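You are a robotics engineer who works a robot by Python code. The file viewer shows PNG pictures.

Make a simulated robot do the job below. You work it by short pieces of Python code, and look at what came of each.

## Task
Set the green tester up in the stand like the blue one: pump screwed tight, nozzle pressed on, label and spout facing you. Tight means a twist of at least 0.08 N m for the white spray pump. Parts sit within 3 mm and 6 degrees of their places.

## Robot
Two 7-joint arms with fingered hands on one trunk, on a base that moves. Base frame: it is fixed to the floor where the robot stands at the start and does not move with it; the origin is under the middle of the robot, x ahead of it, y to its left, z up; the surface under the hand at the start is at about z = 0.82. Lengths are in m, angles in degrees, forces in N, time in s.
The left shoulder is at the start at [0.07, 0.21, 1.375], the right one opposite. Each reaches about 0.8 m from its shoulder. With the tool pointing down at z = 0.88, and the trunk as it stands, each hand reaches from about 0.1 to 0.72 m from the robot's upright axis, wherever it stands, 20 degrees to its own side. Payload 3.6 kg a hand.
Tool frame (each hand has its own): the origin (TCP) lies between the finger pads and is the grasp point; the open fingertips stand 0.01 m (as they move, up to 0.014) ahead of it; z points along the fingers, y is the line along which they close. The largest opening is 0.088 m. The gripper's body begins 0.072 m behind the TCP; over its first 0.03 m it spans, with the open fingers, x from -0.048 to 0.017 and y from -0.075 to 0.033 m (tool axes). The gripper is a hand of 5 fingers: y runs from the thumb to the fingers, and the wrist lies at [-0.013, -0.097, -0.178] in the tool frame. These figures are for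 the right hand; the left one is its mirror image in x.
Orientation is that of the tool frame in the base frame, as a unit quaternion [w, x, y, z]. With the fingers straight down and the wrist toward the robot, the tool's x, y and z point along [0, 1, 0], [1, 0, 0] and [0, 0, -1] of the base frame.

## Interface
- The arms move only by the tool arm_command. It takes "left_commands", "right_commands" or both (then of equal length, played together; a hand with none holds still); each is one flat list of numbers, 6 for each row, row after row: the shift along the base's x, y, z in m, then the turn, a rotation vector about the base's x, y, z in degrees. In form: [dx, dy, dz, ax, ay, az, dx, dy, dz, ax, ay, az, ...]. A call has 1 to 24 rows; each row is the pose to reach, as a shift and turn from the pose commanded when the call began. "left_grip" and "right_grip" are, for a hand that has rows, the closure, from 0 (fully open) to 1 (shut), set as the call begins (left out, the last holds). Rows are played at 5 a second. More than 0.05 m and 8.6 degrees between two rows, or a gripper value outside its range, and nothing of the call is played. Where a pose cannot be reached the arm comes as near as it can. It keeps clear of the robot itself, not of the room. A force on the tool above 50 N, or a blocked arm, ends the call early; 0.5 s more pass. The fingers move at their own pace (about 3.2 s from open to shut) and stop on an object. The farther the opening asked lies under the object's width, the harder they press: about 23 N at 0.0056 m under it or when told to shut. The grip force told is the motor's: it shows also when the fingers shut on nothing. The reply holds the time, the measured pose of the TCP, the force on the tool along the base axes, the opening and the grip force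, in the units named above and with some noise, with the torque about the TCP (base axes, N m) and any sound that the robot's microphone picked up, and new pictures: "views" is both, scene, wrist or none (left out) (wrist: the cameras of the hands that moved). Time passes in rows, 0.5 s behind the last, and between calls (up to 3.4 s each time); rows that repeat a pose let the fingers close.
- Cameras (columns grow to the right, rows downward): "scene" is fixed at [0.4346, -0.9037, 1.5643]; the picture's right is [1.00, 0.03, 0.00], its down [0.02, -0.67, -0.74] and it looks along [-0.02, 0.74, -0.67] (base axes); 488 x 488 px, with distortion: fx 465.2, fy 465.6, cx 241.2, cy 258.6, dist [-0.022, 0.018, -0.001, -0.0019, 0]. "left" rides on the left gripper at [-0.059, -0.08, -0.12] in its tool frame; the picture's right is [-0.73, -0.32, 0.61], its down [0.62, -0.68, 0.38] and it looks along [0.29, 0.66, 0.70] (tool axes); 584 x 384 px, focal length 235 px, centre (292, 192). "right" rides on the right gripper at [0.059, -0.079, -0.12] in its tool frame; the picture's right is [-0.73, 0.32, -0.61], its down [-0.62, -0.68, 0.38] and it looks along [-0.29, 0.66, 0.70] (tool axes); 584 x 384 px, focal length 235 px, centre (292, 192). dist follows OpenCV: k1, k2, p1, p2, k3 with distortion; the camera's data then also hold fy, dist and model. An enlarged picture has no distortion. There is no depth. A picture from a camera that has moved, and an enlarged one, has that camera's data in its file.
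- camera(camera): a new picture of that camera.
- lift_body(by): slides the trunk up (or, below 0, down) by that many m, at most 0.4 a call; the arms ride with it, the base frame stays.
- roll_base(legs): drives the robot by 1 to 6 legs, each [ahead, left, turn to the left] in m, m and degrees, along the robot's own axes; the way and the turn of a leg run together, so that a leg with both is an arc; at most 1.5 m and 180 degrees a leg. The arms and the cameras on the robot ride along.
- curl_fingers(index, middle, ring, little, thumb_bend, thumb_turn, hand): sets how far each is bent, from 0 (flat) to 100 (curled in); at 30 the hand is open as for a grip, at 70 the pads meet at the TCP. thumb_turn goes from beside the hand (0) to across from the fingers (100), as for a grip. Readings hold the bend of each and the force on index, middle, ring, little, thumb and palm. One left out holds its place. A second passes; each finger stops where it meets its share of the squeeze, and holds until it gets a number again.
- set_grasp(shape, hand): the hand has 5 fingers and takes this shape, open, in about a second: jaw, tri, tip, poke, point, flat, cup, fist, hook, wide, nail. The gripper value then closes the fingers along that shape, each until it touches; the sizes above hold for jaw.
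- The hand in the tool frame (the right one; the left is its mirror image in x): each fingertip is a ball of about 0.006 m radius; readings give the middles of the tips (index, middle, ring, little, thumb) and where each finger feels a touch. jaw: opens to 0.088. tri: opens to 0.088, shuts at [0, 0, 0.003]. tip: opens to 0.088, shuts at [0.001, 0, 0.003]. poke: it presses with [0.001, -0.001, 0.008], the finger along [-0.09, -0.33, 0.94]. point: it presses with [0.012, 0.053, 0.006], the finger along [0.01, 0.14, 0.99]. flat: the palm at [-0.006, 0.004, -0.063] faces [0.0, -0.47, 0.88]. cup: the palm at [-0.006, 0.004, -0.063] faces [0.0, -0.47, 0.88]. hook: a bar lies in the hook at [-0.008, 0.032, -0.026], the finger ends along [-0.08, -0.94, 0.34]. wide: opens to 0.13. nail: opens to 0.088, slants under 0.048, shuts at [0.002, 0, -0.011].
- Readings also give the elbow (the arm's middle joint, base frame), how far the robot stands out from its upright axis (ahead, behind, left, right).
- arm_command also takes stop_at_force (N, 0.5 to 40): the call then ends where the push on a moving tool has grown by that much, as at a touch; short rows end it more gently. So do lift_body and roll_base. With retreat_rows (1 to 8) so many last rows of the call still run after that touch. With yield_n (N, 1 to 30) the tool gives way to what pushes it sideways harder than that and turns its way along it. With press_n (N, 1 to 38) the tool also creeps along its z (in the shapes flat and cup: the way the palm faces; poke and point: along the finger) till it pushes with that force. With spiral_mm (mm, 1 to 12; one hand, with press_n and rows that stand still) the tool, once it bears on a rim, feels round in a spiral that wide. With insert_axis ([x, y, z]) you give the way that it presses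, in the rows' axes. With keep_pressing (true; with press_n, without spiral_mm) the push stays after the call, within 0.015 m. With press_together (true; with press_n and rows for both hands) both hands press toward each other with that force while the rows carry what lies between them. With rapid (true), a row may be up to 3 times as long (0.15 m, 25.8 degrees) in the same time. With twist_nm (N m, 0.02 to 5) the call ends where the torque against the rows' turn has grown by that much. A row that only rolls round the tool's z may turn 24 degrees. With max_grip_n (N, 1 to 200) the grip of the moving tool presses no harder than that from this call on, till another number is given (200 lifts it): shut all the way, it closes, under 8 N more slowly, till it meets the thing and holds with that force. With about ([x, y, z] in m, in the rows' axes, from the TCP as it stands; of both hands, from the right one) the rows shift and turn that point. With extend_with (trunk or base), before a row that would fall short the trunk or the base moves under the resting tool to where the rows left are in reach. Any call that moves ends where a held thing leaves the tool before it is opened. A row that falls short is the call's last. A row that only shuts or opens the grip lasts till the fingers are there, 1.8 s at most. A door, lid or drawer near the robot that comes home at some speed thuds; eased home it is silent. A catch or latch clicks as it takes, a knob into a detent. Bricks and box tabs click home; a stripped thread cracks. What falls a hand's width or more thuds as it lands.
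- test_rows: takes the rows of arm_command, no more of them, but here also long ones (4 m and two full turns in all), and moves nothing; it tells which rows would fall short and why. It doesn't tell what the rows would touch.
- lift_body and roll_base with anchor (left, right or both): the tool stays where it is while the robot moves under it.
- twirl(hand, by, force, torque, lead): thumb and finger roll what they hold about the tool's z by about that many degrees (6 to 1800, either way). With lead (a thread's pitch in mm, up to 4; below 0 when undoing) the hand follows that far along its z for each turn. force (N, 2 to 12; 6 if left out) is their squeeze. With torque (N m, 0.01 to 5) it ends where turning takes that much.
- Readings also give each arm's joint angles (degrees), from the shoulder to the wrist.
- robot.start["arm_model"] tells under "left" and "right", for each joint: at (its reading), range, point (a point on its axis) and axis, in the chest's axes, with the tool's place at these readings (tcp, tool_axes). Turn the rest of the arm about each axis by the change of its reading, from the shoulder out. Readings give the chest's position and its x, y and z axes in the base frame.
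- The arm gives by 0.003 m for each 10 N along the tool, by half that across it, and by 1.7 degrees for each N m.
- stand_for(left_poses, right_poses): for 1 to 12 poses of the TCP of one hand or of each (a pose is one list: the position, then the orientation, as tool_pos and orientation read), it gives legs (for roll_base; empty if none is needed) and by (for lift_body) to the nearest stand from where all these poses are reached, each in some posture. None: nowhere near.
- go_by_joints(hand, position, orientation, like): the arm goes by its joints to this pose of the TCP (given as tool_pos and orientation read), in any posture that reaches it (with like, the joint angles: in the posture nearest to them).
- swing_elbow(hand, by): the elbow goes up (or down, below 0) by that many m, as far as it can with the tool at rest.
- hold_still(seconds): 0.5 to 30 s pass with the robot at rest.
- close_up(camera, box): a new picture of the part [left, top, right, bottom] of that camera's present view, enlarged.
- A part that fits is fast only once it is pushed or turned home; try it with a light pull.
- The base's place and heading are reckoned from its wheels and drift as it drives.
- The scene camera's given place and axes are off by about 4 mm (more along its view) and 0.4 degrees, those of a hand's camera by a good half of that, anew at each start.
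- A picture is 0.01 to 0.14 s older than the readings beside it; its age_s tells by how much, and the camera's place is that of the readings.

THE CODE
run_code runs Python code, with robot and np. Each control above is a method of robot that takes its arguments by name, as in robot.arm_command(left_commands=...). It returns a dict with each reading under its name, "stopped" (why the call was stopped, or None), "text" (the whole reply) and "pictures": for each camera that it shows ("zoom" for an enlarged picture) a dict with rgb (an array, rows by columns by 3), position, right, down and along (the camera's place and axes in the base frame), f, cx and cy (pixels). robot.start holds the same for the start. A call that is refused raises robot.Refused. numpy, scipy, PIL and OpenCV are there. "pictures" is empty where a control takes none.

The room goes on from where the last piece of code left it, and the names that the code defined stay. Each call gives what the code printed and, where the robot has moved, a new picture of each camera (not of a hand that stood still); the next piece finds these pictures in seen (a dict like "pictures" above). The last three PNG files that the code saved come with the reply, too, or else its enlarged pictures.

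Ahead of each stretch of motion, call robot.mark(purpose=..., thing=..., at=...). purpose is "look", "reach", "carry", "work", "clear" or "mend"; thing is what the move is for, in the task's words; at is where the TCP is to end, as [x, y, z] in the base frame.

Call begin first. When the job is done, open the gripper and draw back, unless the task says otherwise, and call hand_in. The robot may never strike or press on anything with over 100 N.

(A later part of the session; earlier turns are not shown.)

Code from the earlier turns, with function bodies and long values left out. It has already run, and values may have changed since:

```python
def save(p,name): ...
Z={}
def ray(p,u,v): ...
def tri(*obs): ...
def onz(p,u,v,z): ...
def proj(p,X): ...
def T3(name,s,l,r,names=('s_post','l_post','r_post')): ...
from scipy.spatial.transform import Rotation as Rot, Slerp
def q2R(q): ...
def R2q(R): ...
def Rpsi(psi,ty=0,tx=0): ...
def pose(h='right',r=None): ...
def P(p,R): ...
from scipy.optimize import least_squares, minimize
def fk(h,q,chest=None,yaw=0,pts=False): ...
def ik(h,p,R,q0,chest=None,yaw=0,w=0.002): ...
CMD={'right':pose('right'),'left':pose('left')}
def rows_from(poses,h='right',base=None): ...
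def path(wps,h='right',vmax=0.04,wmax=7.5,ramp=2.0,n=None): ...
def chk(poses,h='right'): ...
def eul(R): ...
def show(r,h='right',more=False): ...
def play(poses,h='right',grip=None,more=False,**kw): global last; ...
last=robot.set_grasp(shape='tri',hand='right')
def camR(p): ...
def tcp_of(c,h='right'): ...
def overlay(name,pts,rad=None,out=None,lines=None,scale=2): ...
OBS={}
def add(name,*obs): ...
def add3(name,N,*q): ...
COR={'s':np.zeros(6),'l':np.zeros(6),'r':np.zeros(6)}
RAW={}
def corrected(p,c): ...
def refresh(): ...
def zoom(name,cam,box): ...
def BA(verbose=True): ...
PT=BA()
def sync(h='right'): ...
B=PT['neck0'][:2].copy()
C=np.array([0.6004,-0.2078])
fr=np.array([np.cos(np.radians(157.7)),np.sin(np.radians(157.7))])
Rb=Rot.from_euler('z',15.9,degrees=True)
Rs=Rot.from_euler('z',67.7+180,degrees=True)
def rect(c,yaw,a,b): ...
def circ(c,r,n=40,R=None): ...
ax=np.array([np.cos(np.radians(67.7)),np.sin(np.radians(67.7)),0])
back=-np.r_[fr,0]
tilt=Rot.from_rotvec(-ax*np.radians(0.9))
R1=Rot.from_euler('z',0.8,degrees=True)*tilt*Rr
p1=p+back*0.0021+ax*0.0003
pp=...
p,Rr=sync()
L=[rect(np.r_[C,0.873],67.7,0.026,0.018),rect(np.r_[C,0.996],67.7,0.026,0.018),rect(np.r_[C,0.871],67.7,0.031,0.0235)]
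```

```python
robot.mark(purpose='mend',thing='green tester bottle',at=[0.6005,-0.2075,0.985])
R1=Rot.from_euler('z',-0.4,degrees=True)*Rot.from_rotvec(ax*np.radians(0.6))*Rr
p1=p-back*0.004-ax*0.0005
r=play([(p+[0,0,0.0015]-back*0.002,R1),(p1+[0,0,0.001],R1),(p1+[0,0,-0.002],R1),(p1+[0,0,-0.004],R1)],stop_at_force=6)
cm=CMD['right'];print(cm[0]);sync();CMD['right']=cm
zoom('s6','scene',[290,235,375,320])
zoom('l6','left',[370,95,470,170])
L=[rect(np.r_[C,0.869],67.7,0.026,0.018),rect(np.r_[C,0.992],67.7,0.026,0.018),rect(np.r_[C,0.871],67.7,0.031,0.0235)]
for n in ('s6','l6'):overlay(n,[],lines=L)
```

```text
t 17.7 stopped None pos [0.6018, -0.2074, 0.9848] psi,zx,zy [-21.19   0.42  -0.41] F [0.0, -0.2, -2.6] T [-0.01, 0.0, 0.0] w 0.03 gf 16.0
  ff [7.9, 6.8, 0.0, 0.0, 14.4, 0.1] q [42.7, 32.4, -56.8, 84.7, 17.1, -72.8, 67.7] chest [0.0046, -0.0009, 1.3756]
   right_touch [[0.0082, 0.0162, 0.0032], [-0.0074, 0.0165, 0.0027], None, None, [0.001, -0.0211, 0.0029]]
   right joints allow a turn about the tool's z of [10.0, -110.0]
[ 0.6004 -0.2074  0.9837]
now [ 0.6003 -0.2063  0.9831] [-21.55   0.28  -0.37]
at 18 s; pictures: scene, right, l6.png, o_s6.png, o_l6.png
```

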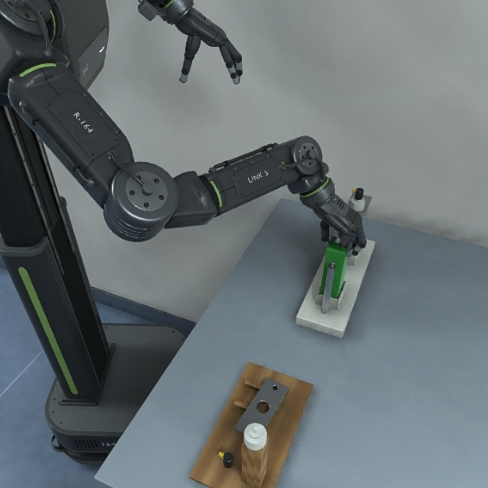

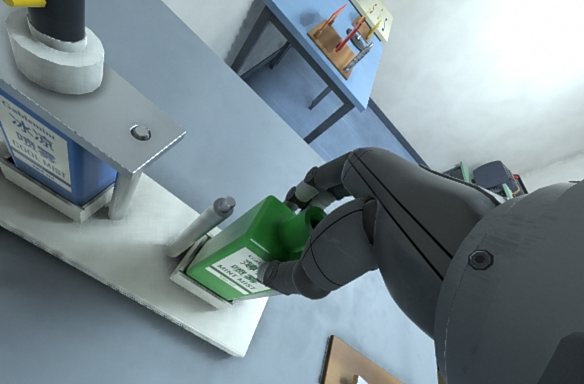

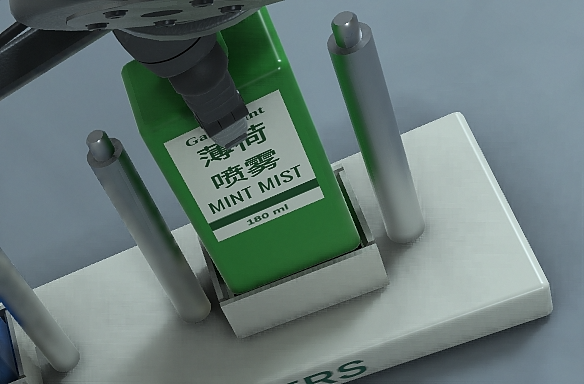

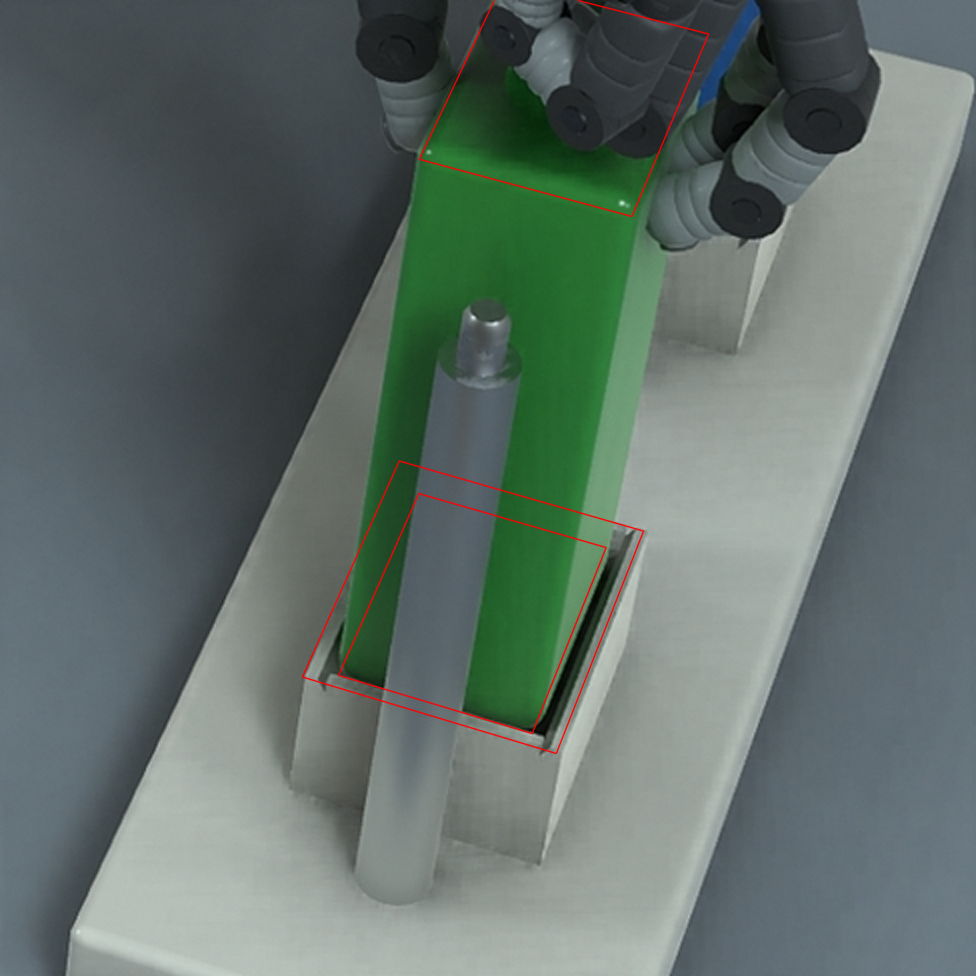

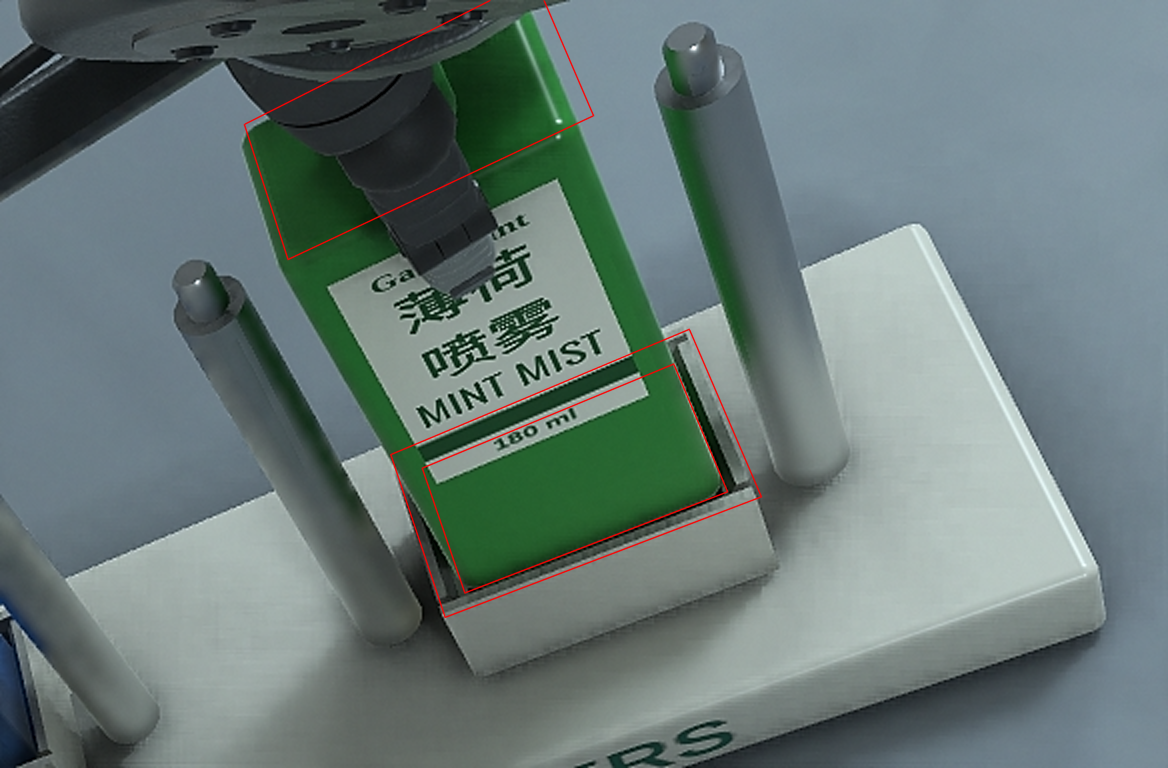

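```python
robot.mark(purpose='carry',thing='green tester bottle',at=[0.6004,-0.2074,0.953])
p1,R1=CMD['right']
r=play([(p1+[0,0,-d],R1) for d in (0.004,0.009,0.014,0.019,0.023,0.026,0.028,0.030,0.032,0.034,0.036,0.038)],stop_at_force=6,more=True)
zoom('s7','scene',[290,235,375,320])
zoom('r7','right',[150,180,340,330])
L=[rect(np.r_[C,0.963],67.7,0.026,0.018),rect(np.r_[C,0.871],67.7,0.031,0.0235)]
for n in ('s7',):overlay(n,[],lines=L)
```

```text
t 20.0 stopped stopped in row 9 (right hand): the force on the tool changed by as much as was asked; the commanded pose now lies on the row's line, as far along as the tool got pos [0.6013, -0.2068, 0.959] psi,zx,zy [-21.35   0.42  -0.41] F [-0.7, -0.7, 0.4] T [0.0, -0.01, -0.04] w 0.03 gf 16.3
  ff [8.3, 7.6, 0.1, 0.1, 16.0, 0.0] q [41.1, 30.9, -57.1, 80.8, 15.1, -69.2, 68.3] chest [0.0045, -0.001, 1.3756]
   right_touch [[0.007, 0.017, 0.0026], [-0.0075, 0.0174, 0.003], None, None, [0.0005, -0.0212, 0.0016]]
   right joints allow a turn about the tool's z of [20.0, -110.0]
   stopped in row 9 (right hand) the force on the tool changed by as much as was asked; the commanded pose now lies on the row's line, as far along as the tool got
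  tips [[0.0067, 0.0208, 0.0029], [-0.0083, 0.0198, 0.0035], [-0.0205, -0.004, -0.0558], [-0.0308, -0.0047, -0.0593], [-0.0004, -0.0248, 0.002]] bend [57.0, 57.0, 100.0, 100.0, 55.0, 100.0]
at 20 s; pictures: scene, right, s7.png, r7.png, o_s7.png
```

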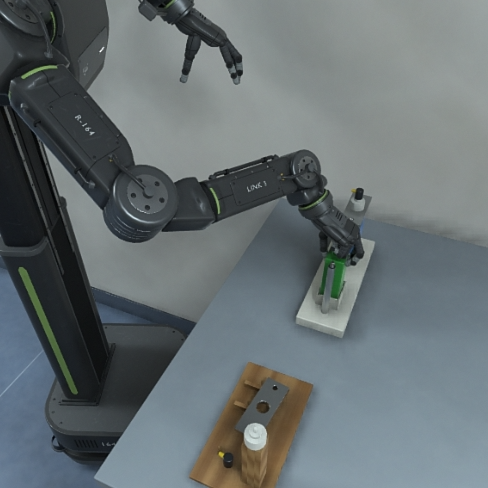

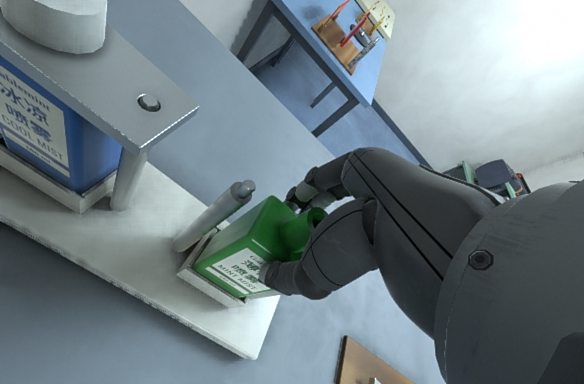

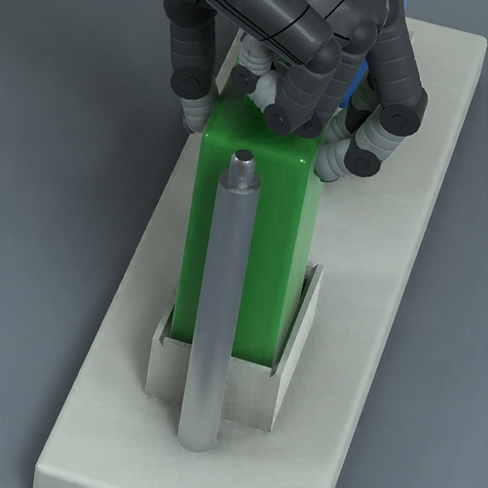

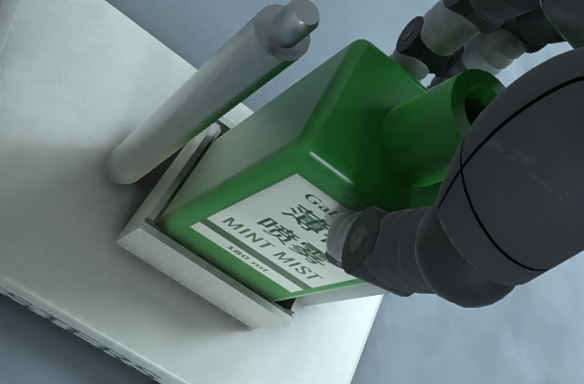

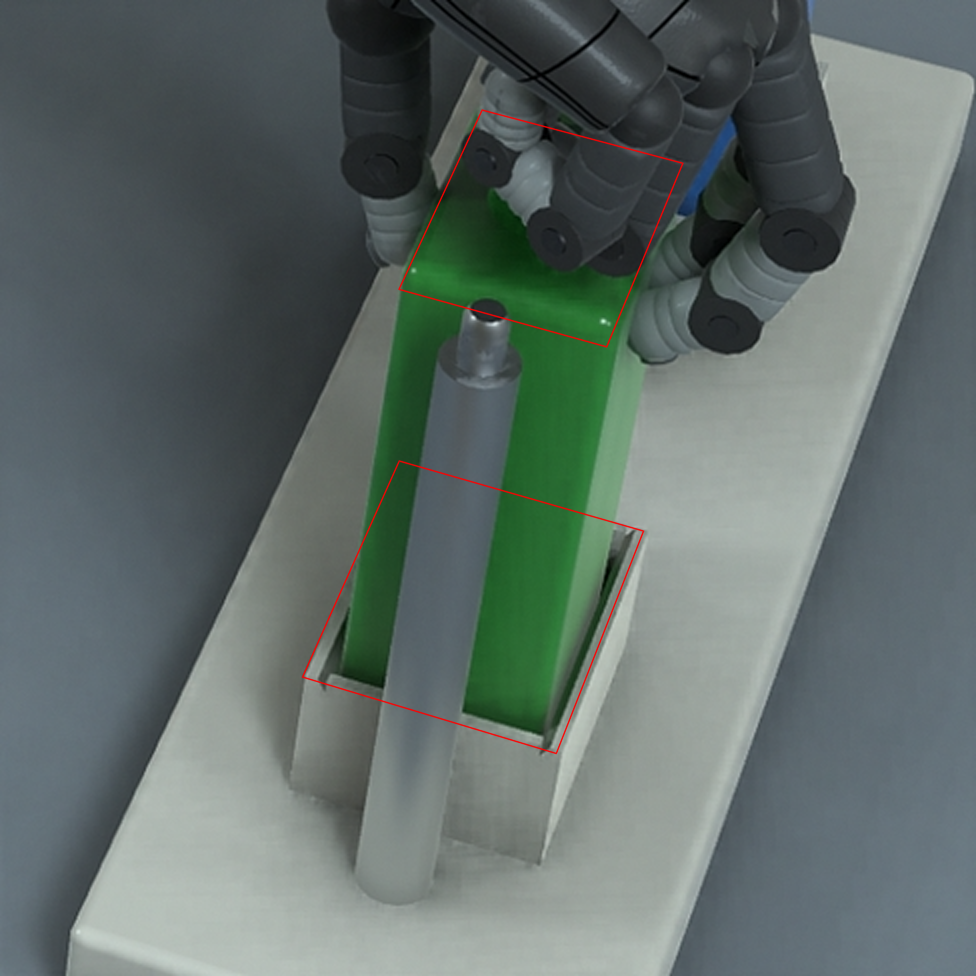

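```python
print('blue BR',tri(('l_blue',381,266),('r_blue',228,142),('r2_blue',176,194)))
print('blue BL',tri(('l_blue',305,296),('r2_blue',223,138)))
print('blue TL',tri(('l_blue',234,229),('r2_blue',400,128)))
def onplane(n,u,v,p0,nrm):
    o,d=ray(Z[n],u,v);return o+d*((np.array(p0)-o)@nrm)/(d@nrm)
for uv in ((297,174),(189,227),(290,294)):print(onplane('r7',*uv,np.r_[C,0]-back*0.0185,back))
zoom('l7','left',[370,95,470,170]);zoom('r7b','right',[0,20,290,310])
```

```text
blue BR (array([ 0.6322, -0.0799,  0.8862]), [0.1, 0.3, 0.3])
blue BL (array([ 0.6486, -0.0434,  0.8786]), [3.6, 3.6])
blue TL (array([ 0.6471, -0.0426,  0.9562]), [0.0, 0.0])
[ 0.5904 -0.1834  0.9511]
[ 0.5902 -0.1839  0.8768]
[ 0.5742 -0.2228  0.8768]
at 20 s; pictures: l7.png, r7b.png
```

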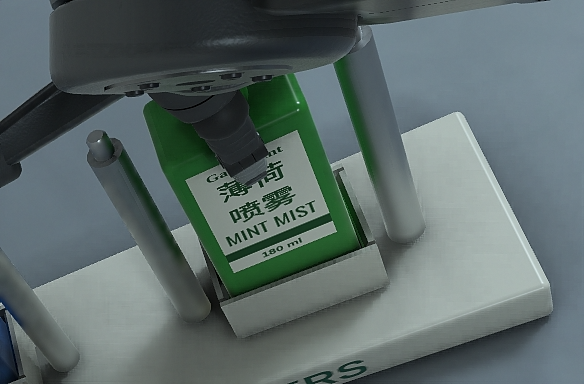

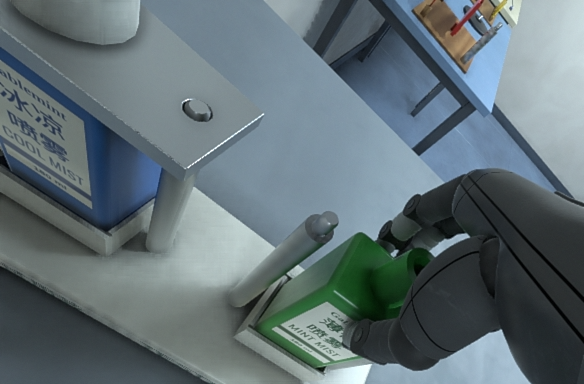

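```python
CMD['right']=(np.array([0.6004,-0.2074,0.958]),R1)
robot.mark(purpose='clear',thing='green tester bottle',at=[0.598,-0.212,1.015])
r=play([CMD['right']],grip=0.3)
PL=PT['pl c'].copy();psiP=-29.7;uP=np.array([np.cos(np.radians(60.3)),np.sin(np.radians(60.3)),0])
g=PL+uP*0.002
pp=path([([0.6,-0.2078,0.995],R1),([0.585,-0.235,1.03],Rpsi(-23)),([0.48,-0.43,0.97],Rpsi(-28)),([g[0],g[1],0.88],Rpsi(psiP))],vmax=0.033,ramp=2.5);print(chk(pp))
robot.mark(purpose='reach',thing='retaining plate of the stand',at=[float(g[0]),float(g[1]),0.843])
r=play(pp,more=True)
zoom('r8','right',[150,160,390,384])
zoom('s8','scene',[222,355,302,435])
zoom('s8b','scene',[295,225,375,305])
```

```text
t 21.8 stopped None pos [0.6006, -0.2065, 0.9588] psi,zx,zy [-21.35   0.35  -0.31] F [0.1, -1.0, -0.2] T [0.04, 0.02, 0.01] w 0.0612 gf 0.0
  ff [0.0, 0.1, 0.1, 0.0, 0.1, 0.0] q [41.1, 30.7, -57.2, 80.5, 15.0, -69.1, 68.3] chest [0.0042, -0.0008, 1.3757]
   left_mean force [-0.04, 0.2, 0.0]
   right_mean force [0.2, -0.52, 0.29]
   right joints allow a turn about the tool's z of [20.0, -110.0]
(16, np.float64(0.034806498354135414), np.float64(0.9540583531443944))
t 25.9 stopped None pos [0.4552, -0.4725, 0.8808] psi,zx,zy [-29.33   0.14   0.21] F [-0.8, 0.6, 0.3] T [-0.02, 0.0, -0.04] w 0.0612 gf 0.0
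  ff [0.0, 0.1, 0.1, 0.0, 0.0, 0.0] q [14.2, 63.5, -49.0, 83.3, 19.4, -37.7, 76.5] chest [0.0033, -0.0019, 1.3754]
   right joints allow a turn about the tool's z of [60.0, -30.0]
  tips [[0.0069, 0.0361, 0.0033], [-0.0079, 0.0359, 0.003], [-0.0213, -0.0062, -0.0464], [-0.0311, -0.007, -0.053], [0.0002, -0.0376, 0.003]] bend [42.0, 42.0, 95.0, 96.0, 42.0, 99.0]
at 26 s; pictures: scene, right, r8.png, s8.png, s8b.png
```

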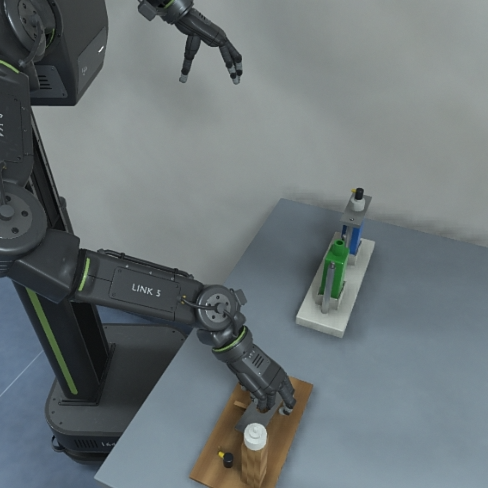

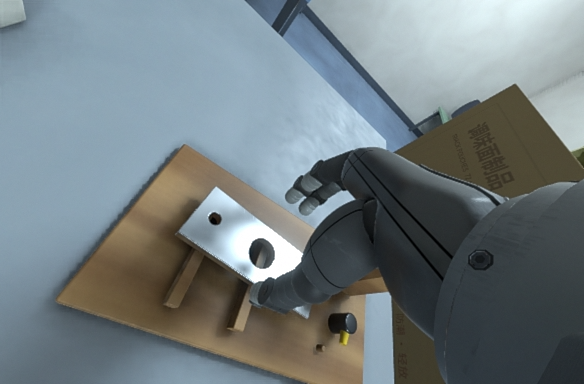

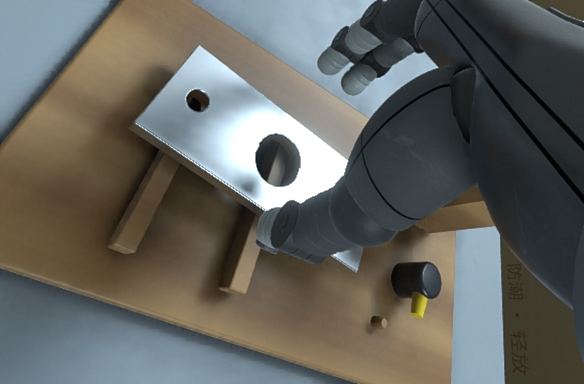

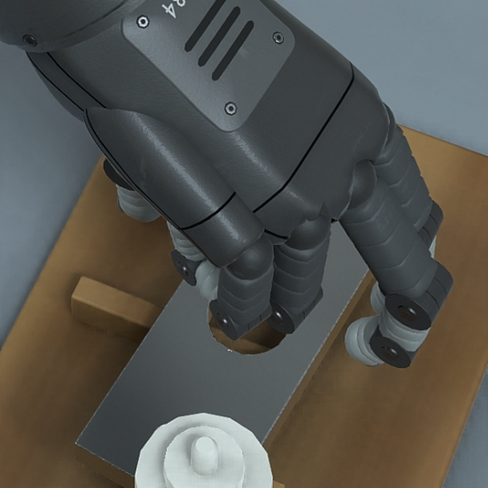

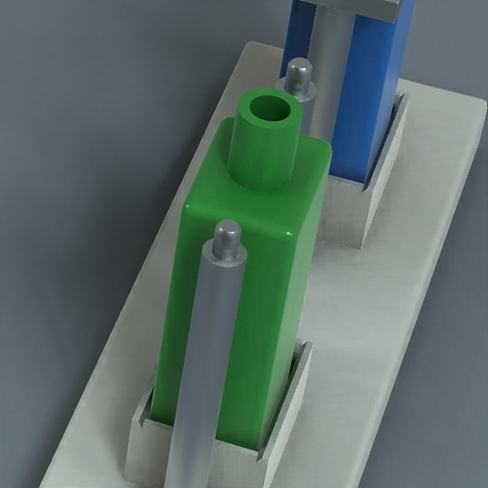

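```python
def now(h='right'):
    r=robot.camera(camera=h);t=tcp_of(r['pictures'][h],h);print('now',t[0],eul(t[1]),'cmd',CMD[h][0],eul(CMD[h][1]));return t
p,Rr=now()
for n,uv in (('pl c',(278,159.5)),('pl h',(198,100)),('pl q1',(135,122)),('pl q2',(199,45)),('pl q3',(357,272))):
    x,e=tri(*OBS[n],('r8',*uv));print(n,x,e,onz('r8',*uv,0.845)-PT[n])
vP=np.array([-uP[1],uP[0],0])
for uv in ((108,246),(128,250),(163,151),(181,163),(219,286),(245,293),(247,210)):
    x=onz('r8',*uv,0.837)-onz('r8',278,159.5,0.845);print(uv,round(x@uP,4),round(x@vP,4))
zoom('r8n','right',[300,295,390,360])
zoom('l8','left',[365,85,462,150])
zoom('r8p','right',[170,175,330,330])
```

```text
now [ 0.4572 -0.4734  0.8792] [-29.61   0.1    0.25] cmd [ 0.4566 -0.4732  0.88  ] [-29.7   0.    0. ]
pl c [ 0.4553 -0.4752  0.846 ] [0.3, 0.5, 0.4] [-0.     -0.0014 -0.0001]
pl h [ 0.4772 -0.4372  0.8463] [0.2, 0.7, 0.6] [ 0.0006 -0.0015 -0.0003]
pl q1 [ 0.4651 -0.4145  0.8457] [0.1, 0.6, 0.6] [ 0.0006 -0.0011  0.0001]
pl q2 [ 0.503  -0.4364  0.8461] [0.2, 0.3, 0.2] [ 0.0005 -0.0008 -0.0007]
pl q3 [ 0.4076 -0.5147  0.8459] [0.4, 1.0, 0.8] [-0.0002 -0.0022  0.0008]
(108, 246) 0.0389 0.0581
(128, 250) 0.0324 0.0563
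(163, 151) 0.0426 0.0219
(181, 163) 0.034 0.0219
(219, 286) -0.0041 0.052
(245, 293) -0.0153 0.0497
(247, 210) -0.0005 0.023
at 26 s; pictures: r8n.png, l8.png, r8p.png
```

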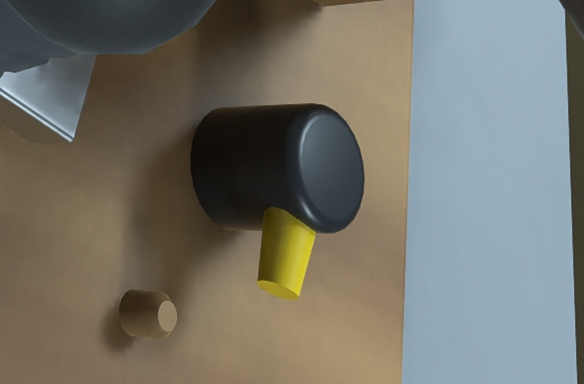

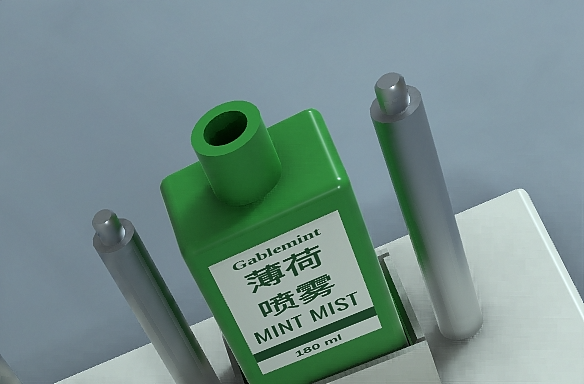

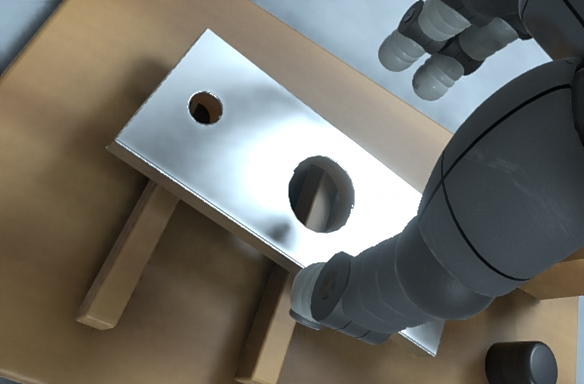

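```python
print('neck',tri(('s8b',270,108),('l8',225.5,128)))
print('pinA',tri(('s8b',228,225),('l8',389,79)),'pinB',tri(('s8b',299.5,62),('l8',102,215)))
print('noz',tri(*OBS['noz top'],('r8n',332,168)),tri(*OBS['spout'],('r8n',278,290)),tri(*OBS['peg'],('r8n',167.5,316)))
g=np.array([0.4562,-0.4736,0.8428]);Rp=Rpsi(psiP)
r=play([(g+[0,0,d],Rp) for d in (0.031,0.021,0.012,0.006,0.002,0)],grip=0.33,stop_at_force=6)
if not r['stopped']:
    r=play([CMD['right']],grip=1.0,max_grip_n=16,more=True)
p,Rr=now()
zoom('r9','right',[170,150,350,330])
zoom('s9','scene',[222,365,302,445])
```

```text
neck (array([ 0.6004, -0.2071,  0.9928]), [0.1, 0.1])
pinA (array([ 0.5839, -0.2487,  0.98  ]), [0.2, 0.2]) pinB (array([ 0.6172, -0.1673,  0.9803]), [0.5, 0.5])
noz (array([ 0.3999, -0.5644,  0.8461]), [0.5, 0.7, 0.6]) (array([ 0.3853, -0.5555,  0.8403]), [0.3, 0.5, 0.4]) (array([ 0.3838, -0.5409,  0.8322]), [0.4, 0.8, 0.6])
t 28.0 stopped None pos [0.4559, -0.4728, 0.8431] psi,zx,zy [-29.33   0.14   0.21] F [0.0, -0.1, -0.2] T [0.06, 0.01, 0.02] w 0.0586 gf 0.0
  ff [0.1, 0.0, 0.0, 0.1, 0.0, 0.0] q [14.2, 57.6, -49.2, 74.8, 16.1, -33.6, 75.9] chest [0.0034, -0.0018, 1.3754]
   right joints allow a turn about the tool's z of [70.0, -30.0]
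t 29.8 stopped None pos [0.4559, -0.4728, 0.843] psi,zx,zy [-29.33   0.14   0.21] F [0.9, -0.5, -0.7] T [0.03, 0.05, 0.01] w 0.0361 gf 16.0
  ff [7.5, 8.3, 0.0, 0.0, 15.6, 0.0] q [14.2, 57.6, -49.2, 74.8, 16.1, -33.6, 75.9] chest [0.0034, -0.0019, 1.3754]
   left_mean force [-0.05, 0.05, -0.08]
   right_mean force [0.05, 0.1, -0.09]
   right_touch [[0.0069, 0.0198, 0.0021], [-0.0068, 0.02, 0.0034], None, None, [-0.0002, -0.0238, 0.0033]]
   right joints allow a turn about the tool's z of [70.0, -30.0]
  tips [[0.0071, 0.0238, 0.0026], [-0.0071, 0.0238, 0.0036], [-0.0212, -0.0053, -0.0514], [-0.0294, -0.0071, -0.0562], [0.0, -0.0266, 0.0029]] bend [54.0, 54.0, 98.0, 99.0, 52.0, 100.0]
now [ 0.4561 -0.4731  0.8411] [-29.59   0.07   0.23] cmd [ 0.4562 -0.4736  0.8428] [-29.7   0.    0. ]
at 30 s; pictures: scene, right, r9.png, s9.png
```

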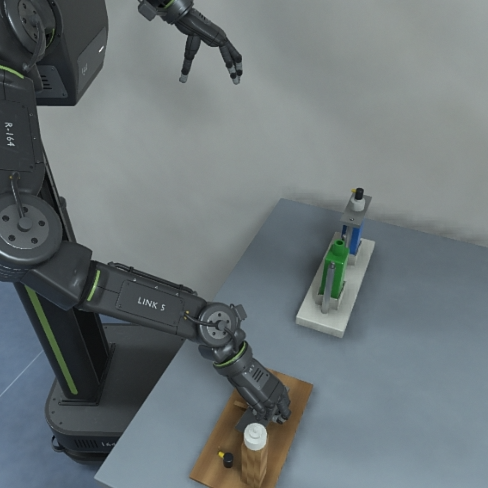

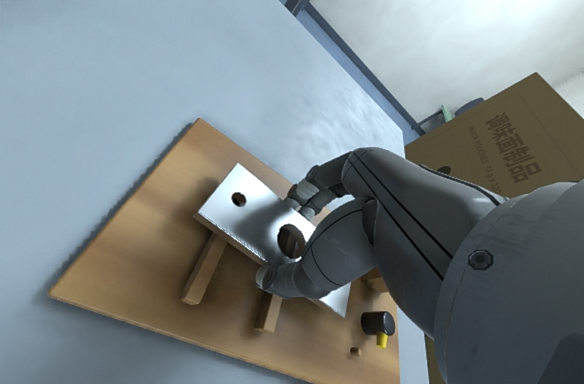

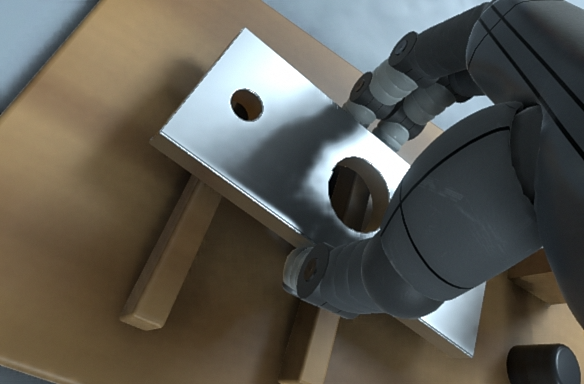

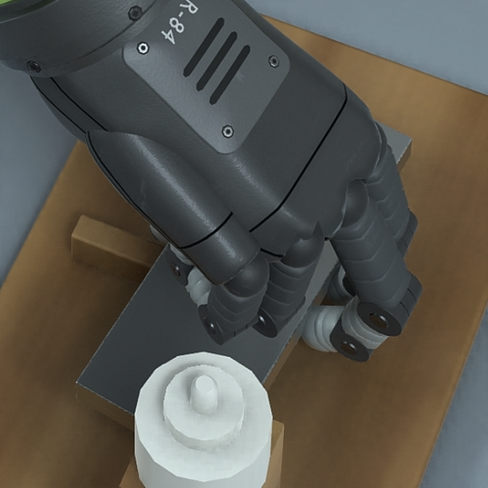

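```python
robot.mark(purpose='carry',thing='retaining plate of the stand',at=[0.6012,-0.2058,0.974])
r=play([(g+[0,0,d],Rp) for d in (0.003,0.009,0.017,0.025)],more=True)
p,Rr=now()
zoom('r10','right',[170,150,350,330])
zoom('s10','scene',[222,360,302,440])
```

```text
t 31.1 stopped None pos [0.4545, -0.4718, 0.8687] psi,zx,zy [-29.33   0.2    0.12] F [-1.4, -0.3, -0.7] T [-0.01, -0.03, 0.01] w 0.0353 gf 15.5
  ff [7.6, 8.1, 0.1, 0.1, 15.8, 0.1] q [13.4, 61.6, -48.3, 81.1, 18.0, -36.7, 76.3] chest [0.0034, -0.002, 1.3753]
   right_touch [[0.0067, 0.0203, 0.0028], [-0.0069, 0.0202, 0.0028], None, None, [0.0008, -0.0246, 0.0028]]
   right joints allow a turn about the tool's z of [60.0, -30.0]
  tips [[0.0071, 0.0238, 0.0026], [-0.0071, 0.0238, 0.0036], [-0.0211, -0.0042, -0.0548], [-0.0315, -0.0048, -0.059], [0.0, -0.0266, 0.0029]] bend [54.0, 54.0, 100.0, 100.0, 52.0, 100.0]
now [ 0.4549 -0.4715  0.8673] [-29.56   0.04   0.2 ] cmd [ 0.4562 -0.4736  0.8678] [-29.7   0.    0. ]
at 31 s; pictures: scene, right, r10.png, s10.png
```

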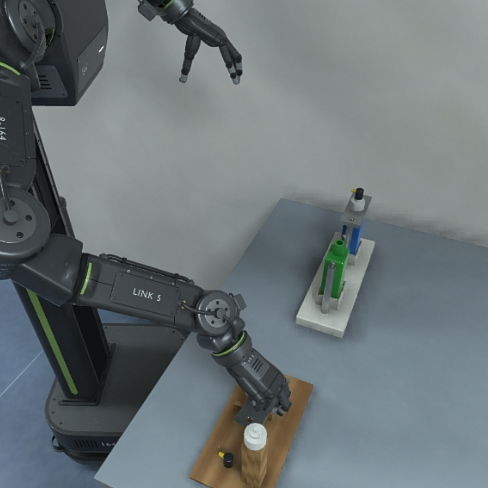

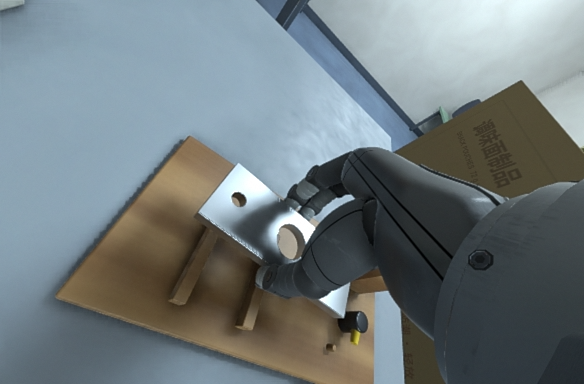

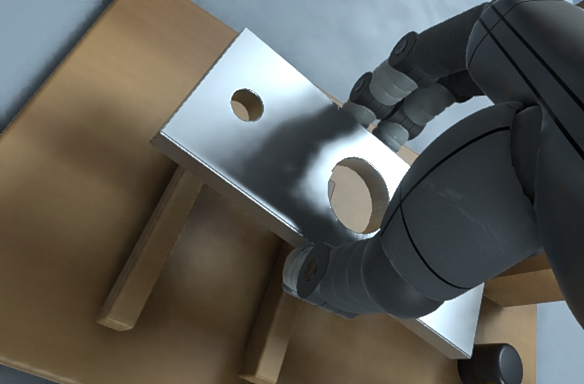

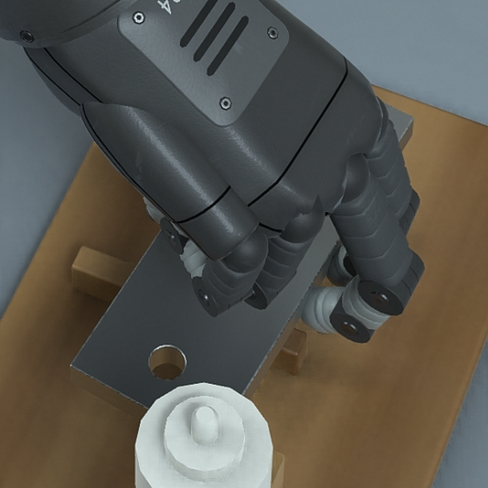

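```python
C=np.array([0.6004,-0.2076]);Rt=Rpsi(-22.3)
t=np.r_[C,1.007]+ax*0.002
pp=path([([0.465,-0.455,0.94],Rpsi(-29)),([0.55,-0.30,1.025],Rpsi(-24)),(t+[-0.003,-0.006,0.018],Rt),(t,Rt)],vmax=0.025,ramp=4);print(chk(pp))
r=play(pp,more=True)
p,Rr=now()
zoom('r11','right',[170,150,350,330])
zoom('s11','scene',[295,215,375,295])
zoom('l11','left',[360,80,457,145])
```

```text
(20, np.float64(0.028587003627712656), np.float64(0.6228802438751415))
t 35.4 stopped None pos [0.6014, -0.2048, 1.0066] psi,zx,zy [-22.33   0.35   0.1 ] F [-0.8, -0.8, -1.7] T [0.02, -0.02, 0.0] w 0.0353 gf 15.9
  ff [7.5, 8.0, 0.0, 0.0, 15.6, 0.0] q [43.1, 32.2, -54.0, 87.3, 17.6, -76.9, 66.8] chest [0.0055, -0.0018, 1.3753]
   right_touch [[0.007, 0.0197, 0.0019], [-0.0071, 0.0205, 0.003], None, None, [0.0001, -0.0242, 0.0028]]
   right joints allow a turn about the tool's z of [10.0, -120.0]
  tips [[0.0071, 0.0238, 0.0026], [-0.0071, 0.0238, 0.0036], [-0.0211, -0.0042, -0.0548], [-0.0315, -0.0048, -0.059], [0.0, -0.0266, 0.0029]] bend [54.0, 54.0, 100.0, 100.0, 52.0, 100.0]
now [ 0.6006 -0.2042  1.0062] [-22.66   0.24   0.11] cmd [ 0.6012 -0.2057  1.007 ] [-22.3   0.    0. ]
at 35 s; pictures: scene, right, r11.png, s11.png, l11.png
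```

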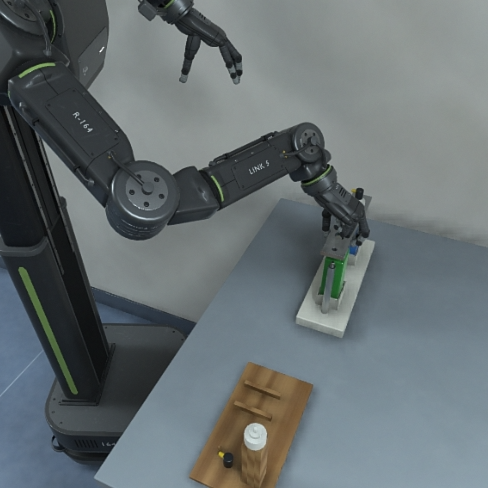

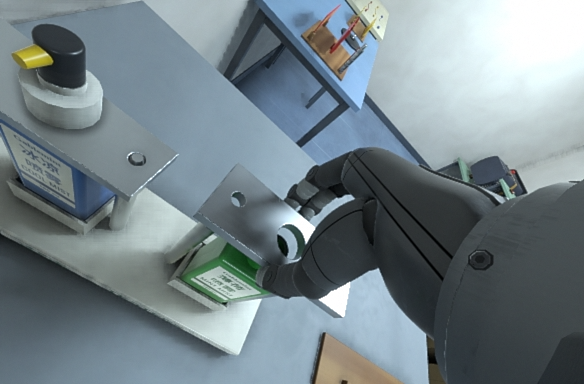

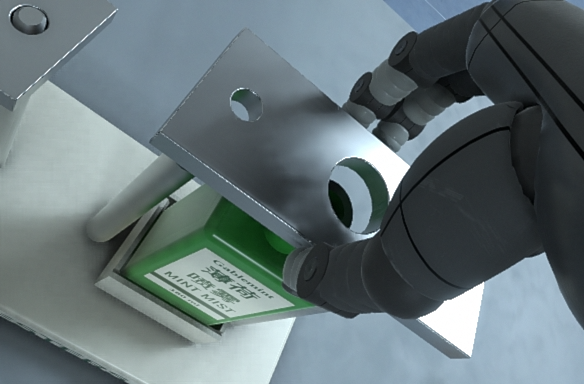

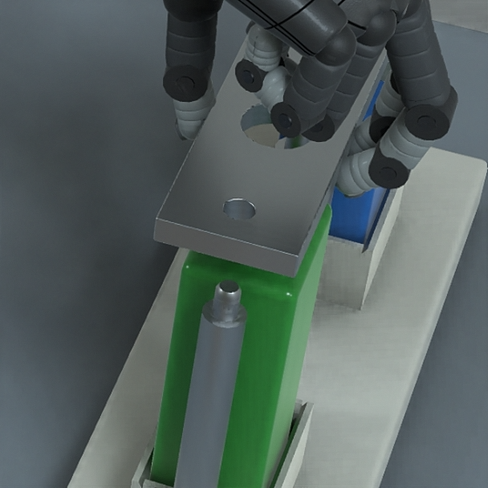

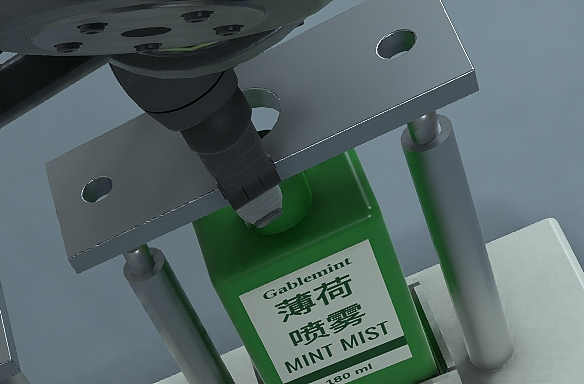

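```python
def reg(name,marks):
    base=corrected(RAW[name],COR[name[0]])
    def f(c):
        p=corrected(base,c);res=list(c[:3]/0.001)+list(c[3:]/np.radians(0.15))
        for X,u,v in marks:
            w=(np.array(X)-p['position'])@p['along'];res+=list((proj(p,X)-[u,v])/np.hypot(1,0.0003*p['f']/w))
        return res
    s=least_squares(f,np.zeros(6),x_scale=0.001);Z[name]=corrected(base,s.x)
    print('reg',name,(s.x[:3]*1000).round(1),np.degrees(s.x[3:]).round(2),np.round(s.fun[6:],1))
shA=np.array([0.5839,-0.2484,0.9678]);shB=np.array([0.6172,-0.1669,0.9678])
print(proj('s11',shA),proj('s8b',shB))
reg('l11',[(shA,427,133),(shB,143,264)])
reg('r11',[(PT['pk ff'],119,271),(PT['b fn'],16,98),(PT['b rn'],118,9)])
hA=tri(('s11',239,209),('l11',396,44));hB=tri(('l11',97,189),('r11',246.5,104))
def uv(x): d=np.array(x)-np.r_[C,0];return np.array([d@ax,d@back,d[2]])
print(hA,hB,uv(hA[0]),uv(hB[0]),uv(shA),uv(shB))
for o in ([('s11',157,218),('l11',474,70),('r11',471,357)],[('l11',69,262),('r11',160,133)],[('l11',45,161),('r11',246,28)]):
    x,e=tri(*o);print(uv(x),e)
print(uv(onz('s11',299,255,hA[0][2])),uv(onz('s11',157,218,hA[0][2])))
```

```text
[223.156  313.4063] [294.6815  89.4912]
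reg l11 [0.2 0.2 0.2] [-0.07  0.04 -0.01] [-0.6 -0.4  0.7  0.5]
reg r11 [-0.2 -0.7 -0.2] [-0.09 -0.27  0.28] [-4.   0.3  1.4  0.7  1.7 -1.3]
(array([ 0.5834, -0.2471,  1.0094]), [0.2, 0.2]) (array([ 0.6171, -0.1658,  1.0106]), [0.3, 0.3]) [-0.043  -0.0008  1.0094] [ 0.045  -0.0004  1.0106] [-0.044   0.0002  0.9678] [0.044  0.0001 0.9678]
[-0.0566 -0.023   1.0089] [0.8, 0.0, 0.7]
[ 0.0589 -0.0222  1.0093] [0.1, 0.1]
[0.0579 0.0201 1.0124] [0.6, 0.6]
[-0.0561  0.0213  1.0094] [-0.0568 -0.0222  1.0094]
at 35 s; pictures: none, as the robot has not moved
```

```python
t1=CMD['right'][0]-ax*0.001+back*0.0002
r=play([(t1+[0,0,-d],Rt) for d in (0.002,0.005,0.008,0.011,0.014,0.017,0.020,0.022,0.024,0.026,0.028,0.030,0.032,0.034,0.0355,0.037,0.0385)],stop_at_force=4,more=True)
p,Rr=now()
zoom('r12','right',[170,150,350,330])
zoom('s12','scene',[295,215,375,295])
zoom('l12','left',[360,80,457,145])
```

```text
t 39.4 stopped stopped in row 17 (right hand): the force on the tool changed by as much as was asked; the commanded pose now lies on the row's line, as far along as the tool got pos [0.6015, -0.2035, 0.9737] psi,zx,zy [-22.18   0.35   0.1 ] F [-0.8, -0.7, 1.1] T [-0.01, 0.0, -0.01] w 0.0347 gf 16.1
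  ff [8.6, 8.4, 0.0, 0.1, 16.8, 0.0] q [41.7, 31.0, -56.1, 82.7, 15.8, -71.9, 68.3] chest [0.0053, -0.0018, 1.3754]
   right_touch [[0.0073, 0.0206, 0.0027], [-0.0078, 0.02, 0.0033], None, None, [-0.0003, -0.0234, 0.0017]]
   right joints allow a turn about the tool's z of [80.0, -110.0]
   stopped in row 17 (right hand) the force on the tool changed by as much as was asked; the commanded pose now lies on the row's line, as far along as the tool got
  tips [[0.0071, 0.0238, 0.0026], [-0.0087, 0.0244, 0.0032], [-0.0211, -0.0042, -0.0548], [-0.0315, -0.0048, -0.059], [-0.0002, -0.0269, 0.0019]] bend [54.0, 54.0, 100.0, 100.0, 55.0, 100.0]
now [ 0.6012 -0.2051  0.9711] [-22.53   0.12   0.2 ] cmd [ 0.6015 -0.2035  0.9737] [-22.18   0.35   0.1 ]
at 39 s; pictures: scene, right, r12.png, s12.png, l12.png
```

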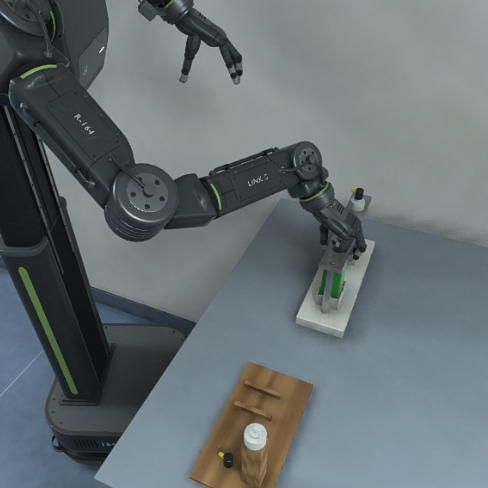

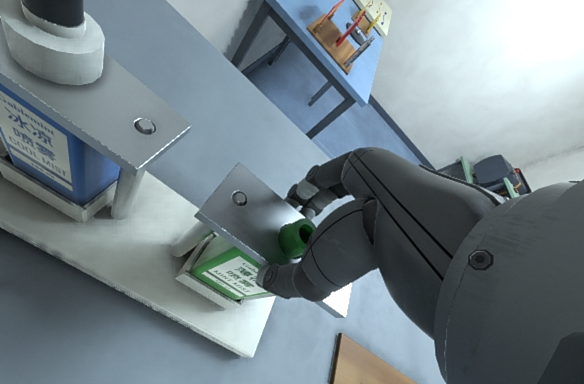

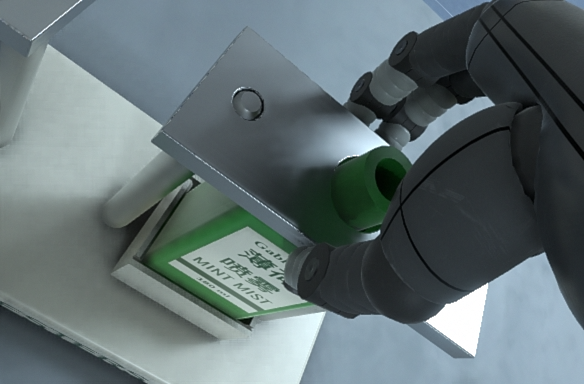

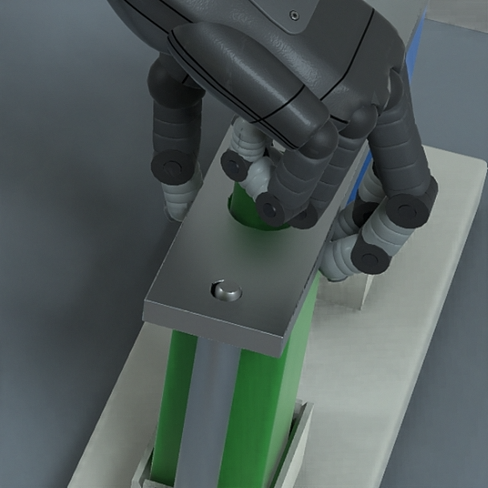

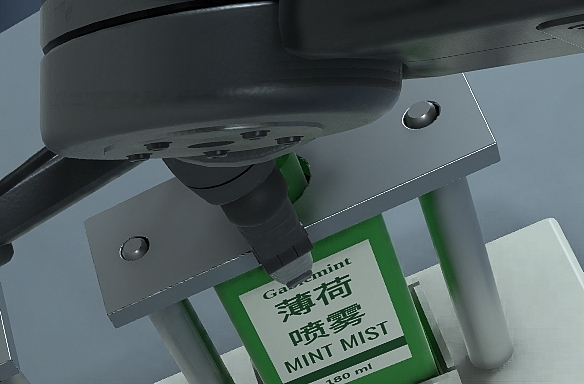

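```python
CMD['right']=(np.r_[t1[:2],0.972],Rt)
robot.mark(purpose='clear',thing='retaining plate of the stand',at=[0.6,-0.21,1.02])
r=play([CMD['right']],grip=0.3)
PU=np.array([0.4411,-0.5857]);Ru=Rpsi(10)
pp=path([([0.6005,-0.2075,1.005],Rt),([0.585,-0.24,1.04],Rpsi(-20)),([0.46,-0.54,1.04],Rpsi(6)),([*PU,1.005],Ru)],vmax=0.035,ramp=2.5);print(chk(pp))
robot.mark(purpose='reach',thing='white spray pump',at=[*map(float,PU),0.957])
r=play(pp)
last=robot.set_grasp(shape='tip',hand='right');show(last,more=True)
p,Rr=now()
zoom('r13','right',[170,150,350,330])
zoom('s13','scene',[205,385,305,485])
zoom('s13b','scene',[300,180,380,260])
```

```text
t 41.2 stopped None pos [0.6014, -0.2033, 0.9736] psi,zx,zy [-22.33   0.35   0.1 ] F [0.3, 0.3, 0.6] T [0.05, -0.01, -0.02] w 0.0629 gf 0.0
  ff [0.0, 0.0, 0.0, 0.0, 0.0, 0.1] q [41.7, 31.0, -56.1, 82.7, 15.7, -71.9, 68.4] chest [0.0052, -0.0017, 1.3754]
   left_mean force [0.0, 0.06, -0.03]
   right_mean force [0.15, -0.21, 0.24]
   right joints allow a turn about the tool's z of [80.0, -110.0]
(16, np.float64(0.03723344909850619), np.float64(2.7577212707186525))
t 44.8 stopped None pos [0.4399, -0.5831, 1.0044] psi,zx,zy [9.98 0.15 0.18] F [0.0, -0.7, -0.6] T [0.01, 0.02, 0.0] w 0.063 gf 0.0
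  ff [0.0, 0.0, 0.0, 0.0, 0.0, 0.0] q [17.0, 82.8, -45.3, 70.5, 124.4, -30.8, -49.4] chest [0.0024, -0.0037, 1.375]
   right joints allow a turn about the tool's z of [10.0, -40.0]
t 45.7 stopped None pos [0.4401, -0.5828, 1.0043] psi,zx,zy [9.98 0.07 0.09] F [0.5, 0.1, 0.0] T [-0.02, 0.03, 0.0] w 0.08 gf 0.0
  ff [0.0, 0.0, 0.1, 0.0, 0.0, 0.0] q [17.1, 82.8, -45.4, 70.6, 124.1, -30.7, -49.1] chest [0.0024, -0.0036, 1.375]
  tips [[0.0006, 0.0462, 0.0035], [-0.0063, -0.003, -0.0355], [-0.0206, -0.0066, -0.0472], [-0.0305, -0.0069, -0.0525], [-0.0007, -0.0503, 0.0014]] bend [32.0, 90.0, 95.0, 96.0, 33.0, 98.0]
now [ 0.4397 -0.5848  1.003 ] [ 9.67 -0.08  0.08] cmd [ 0.4411 -0.5857  1.005 ] [10.  0.  0.]
at 47 s; pictures: scene, right, r13.png, s13.png, s13b.png
```

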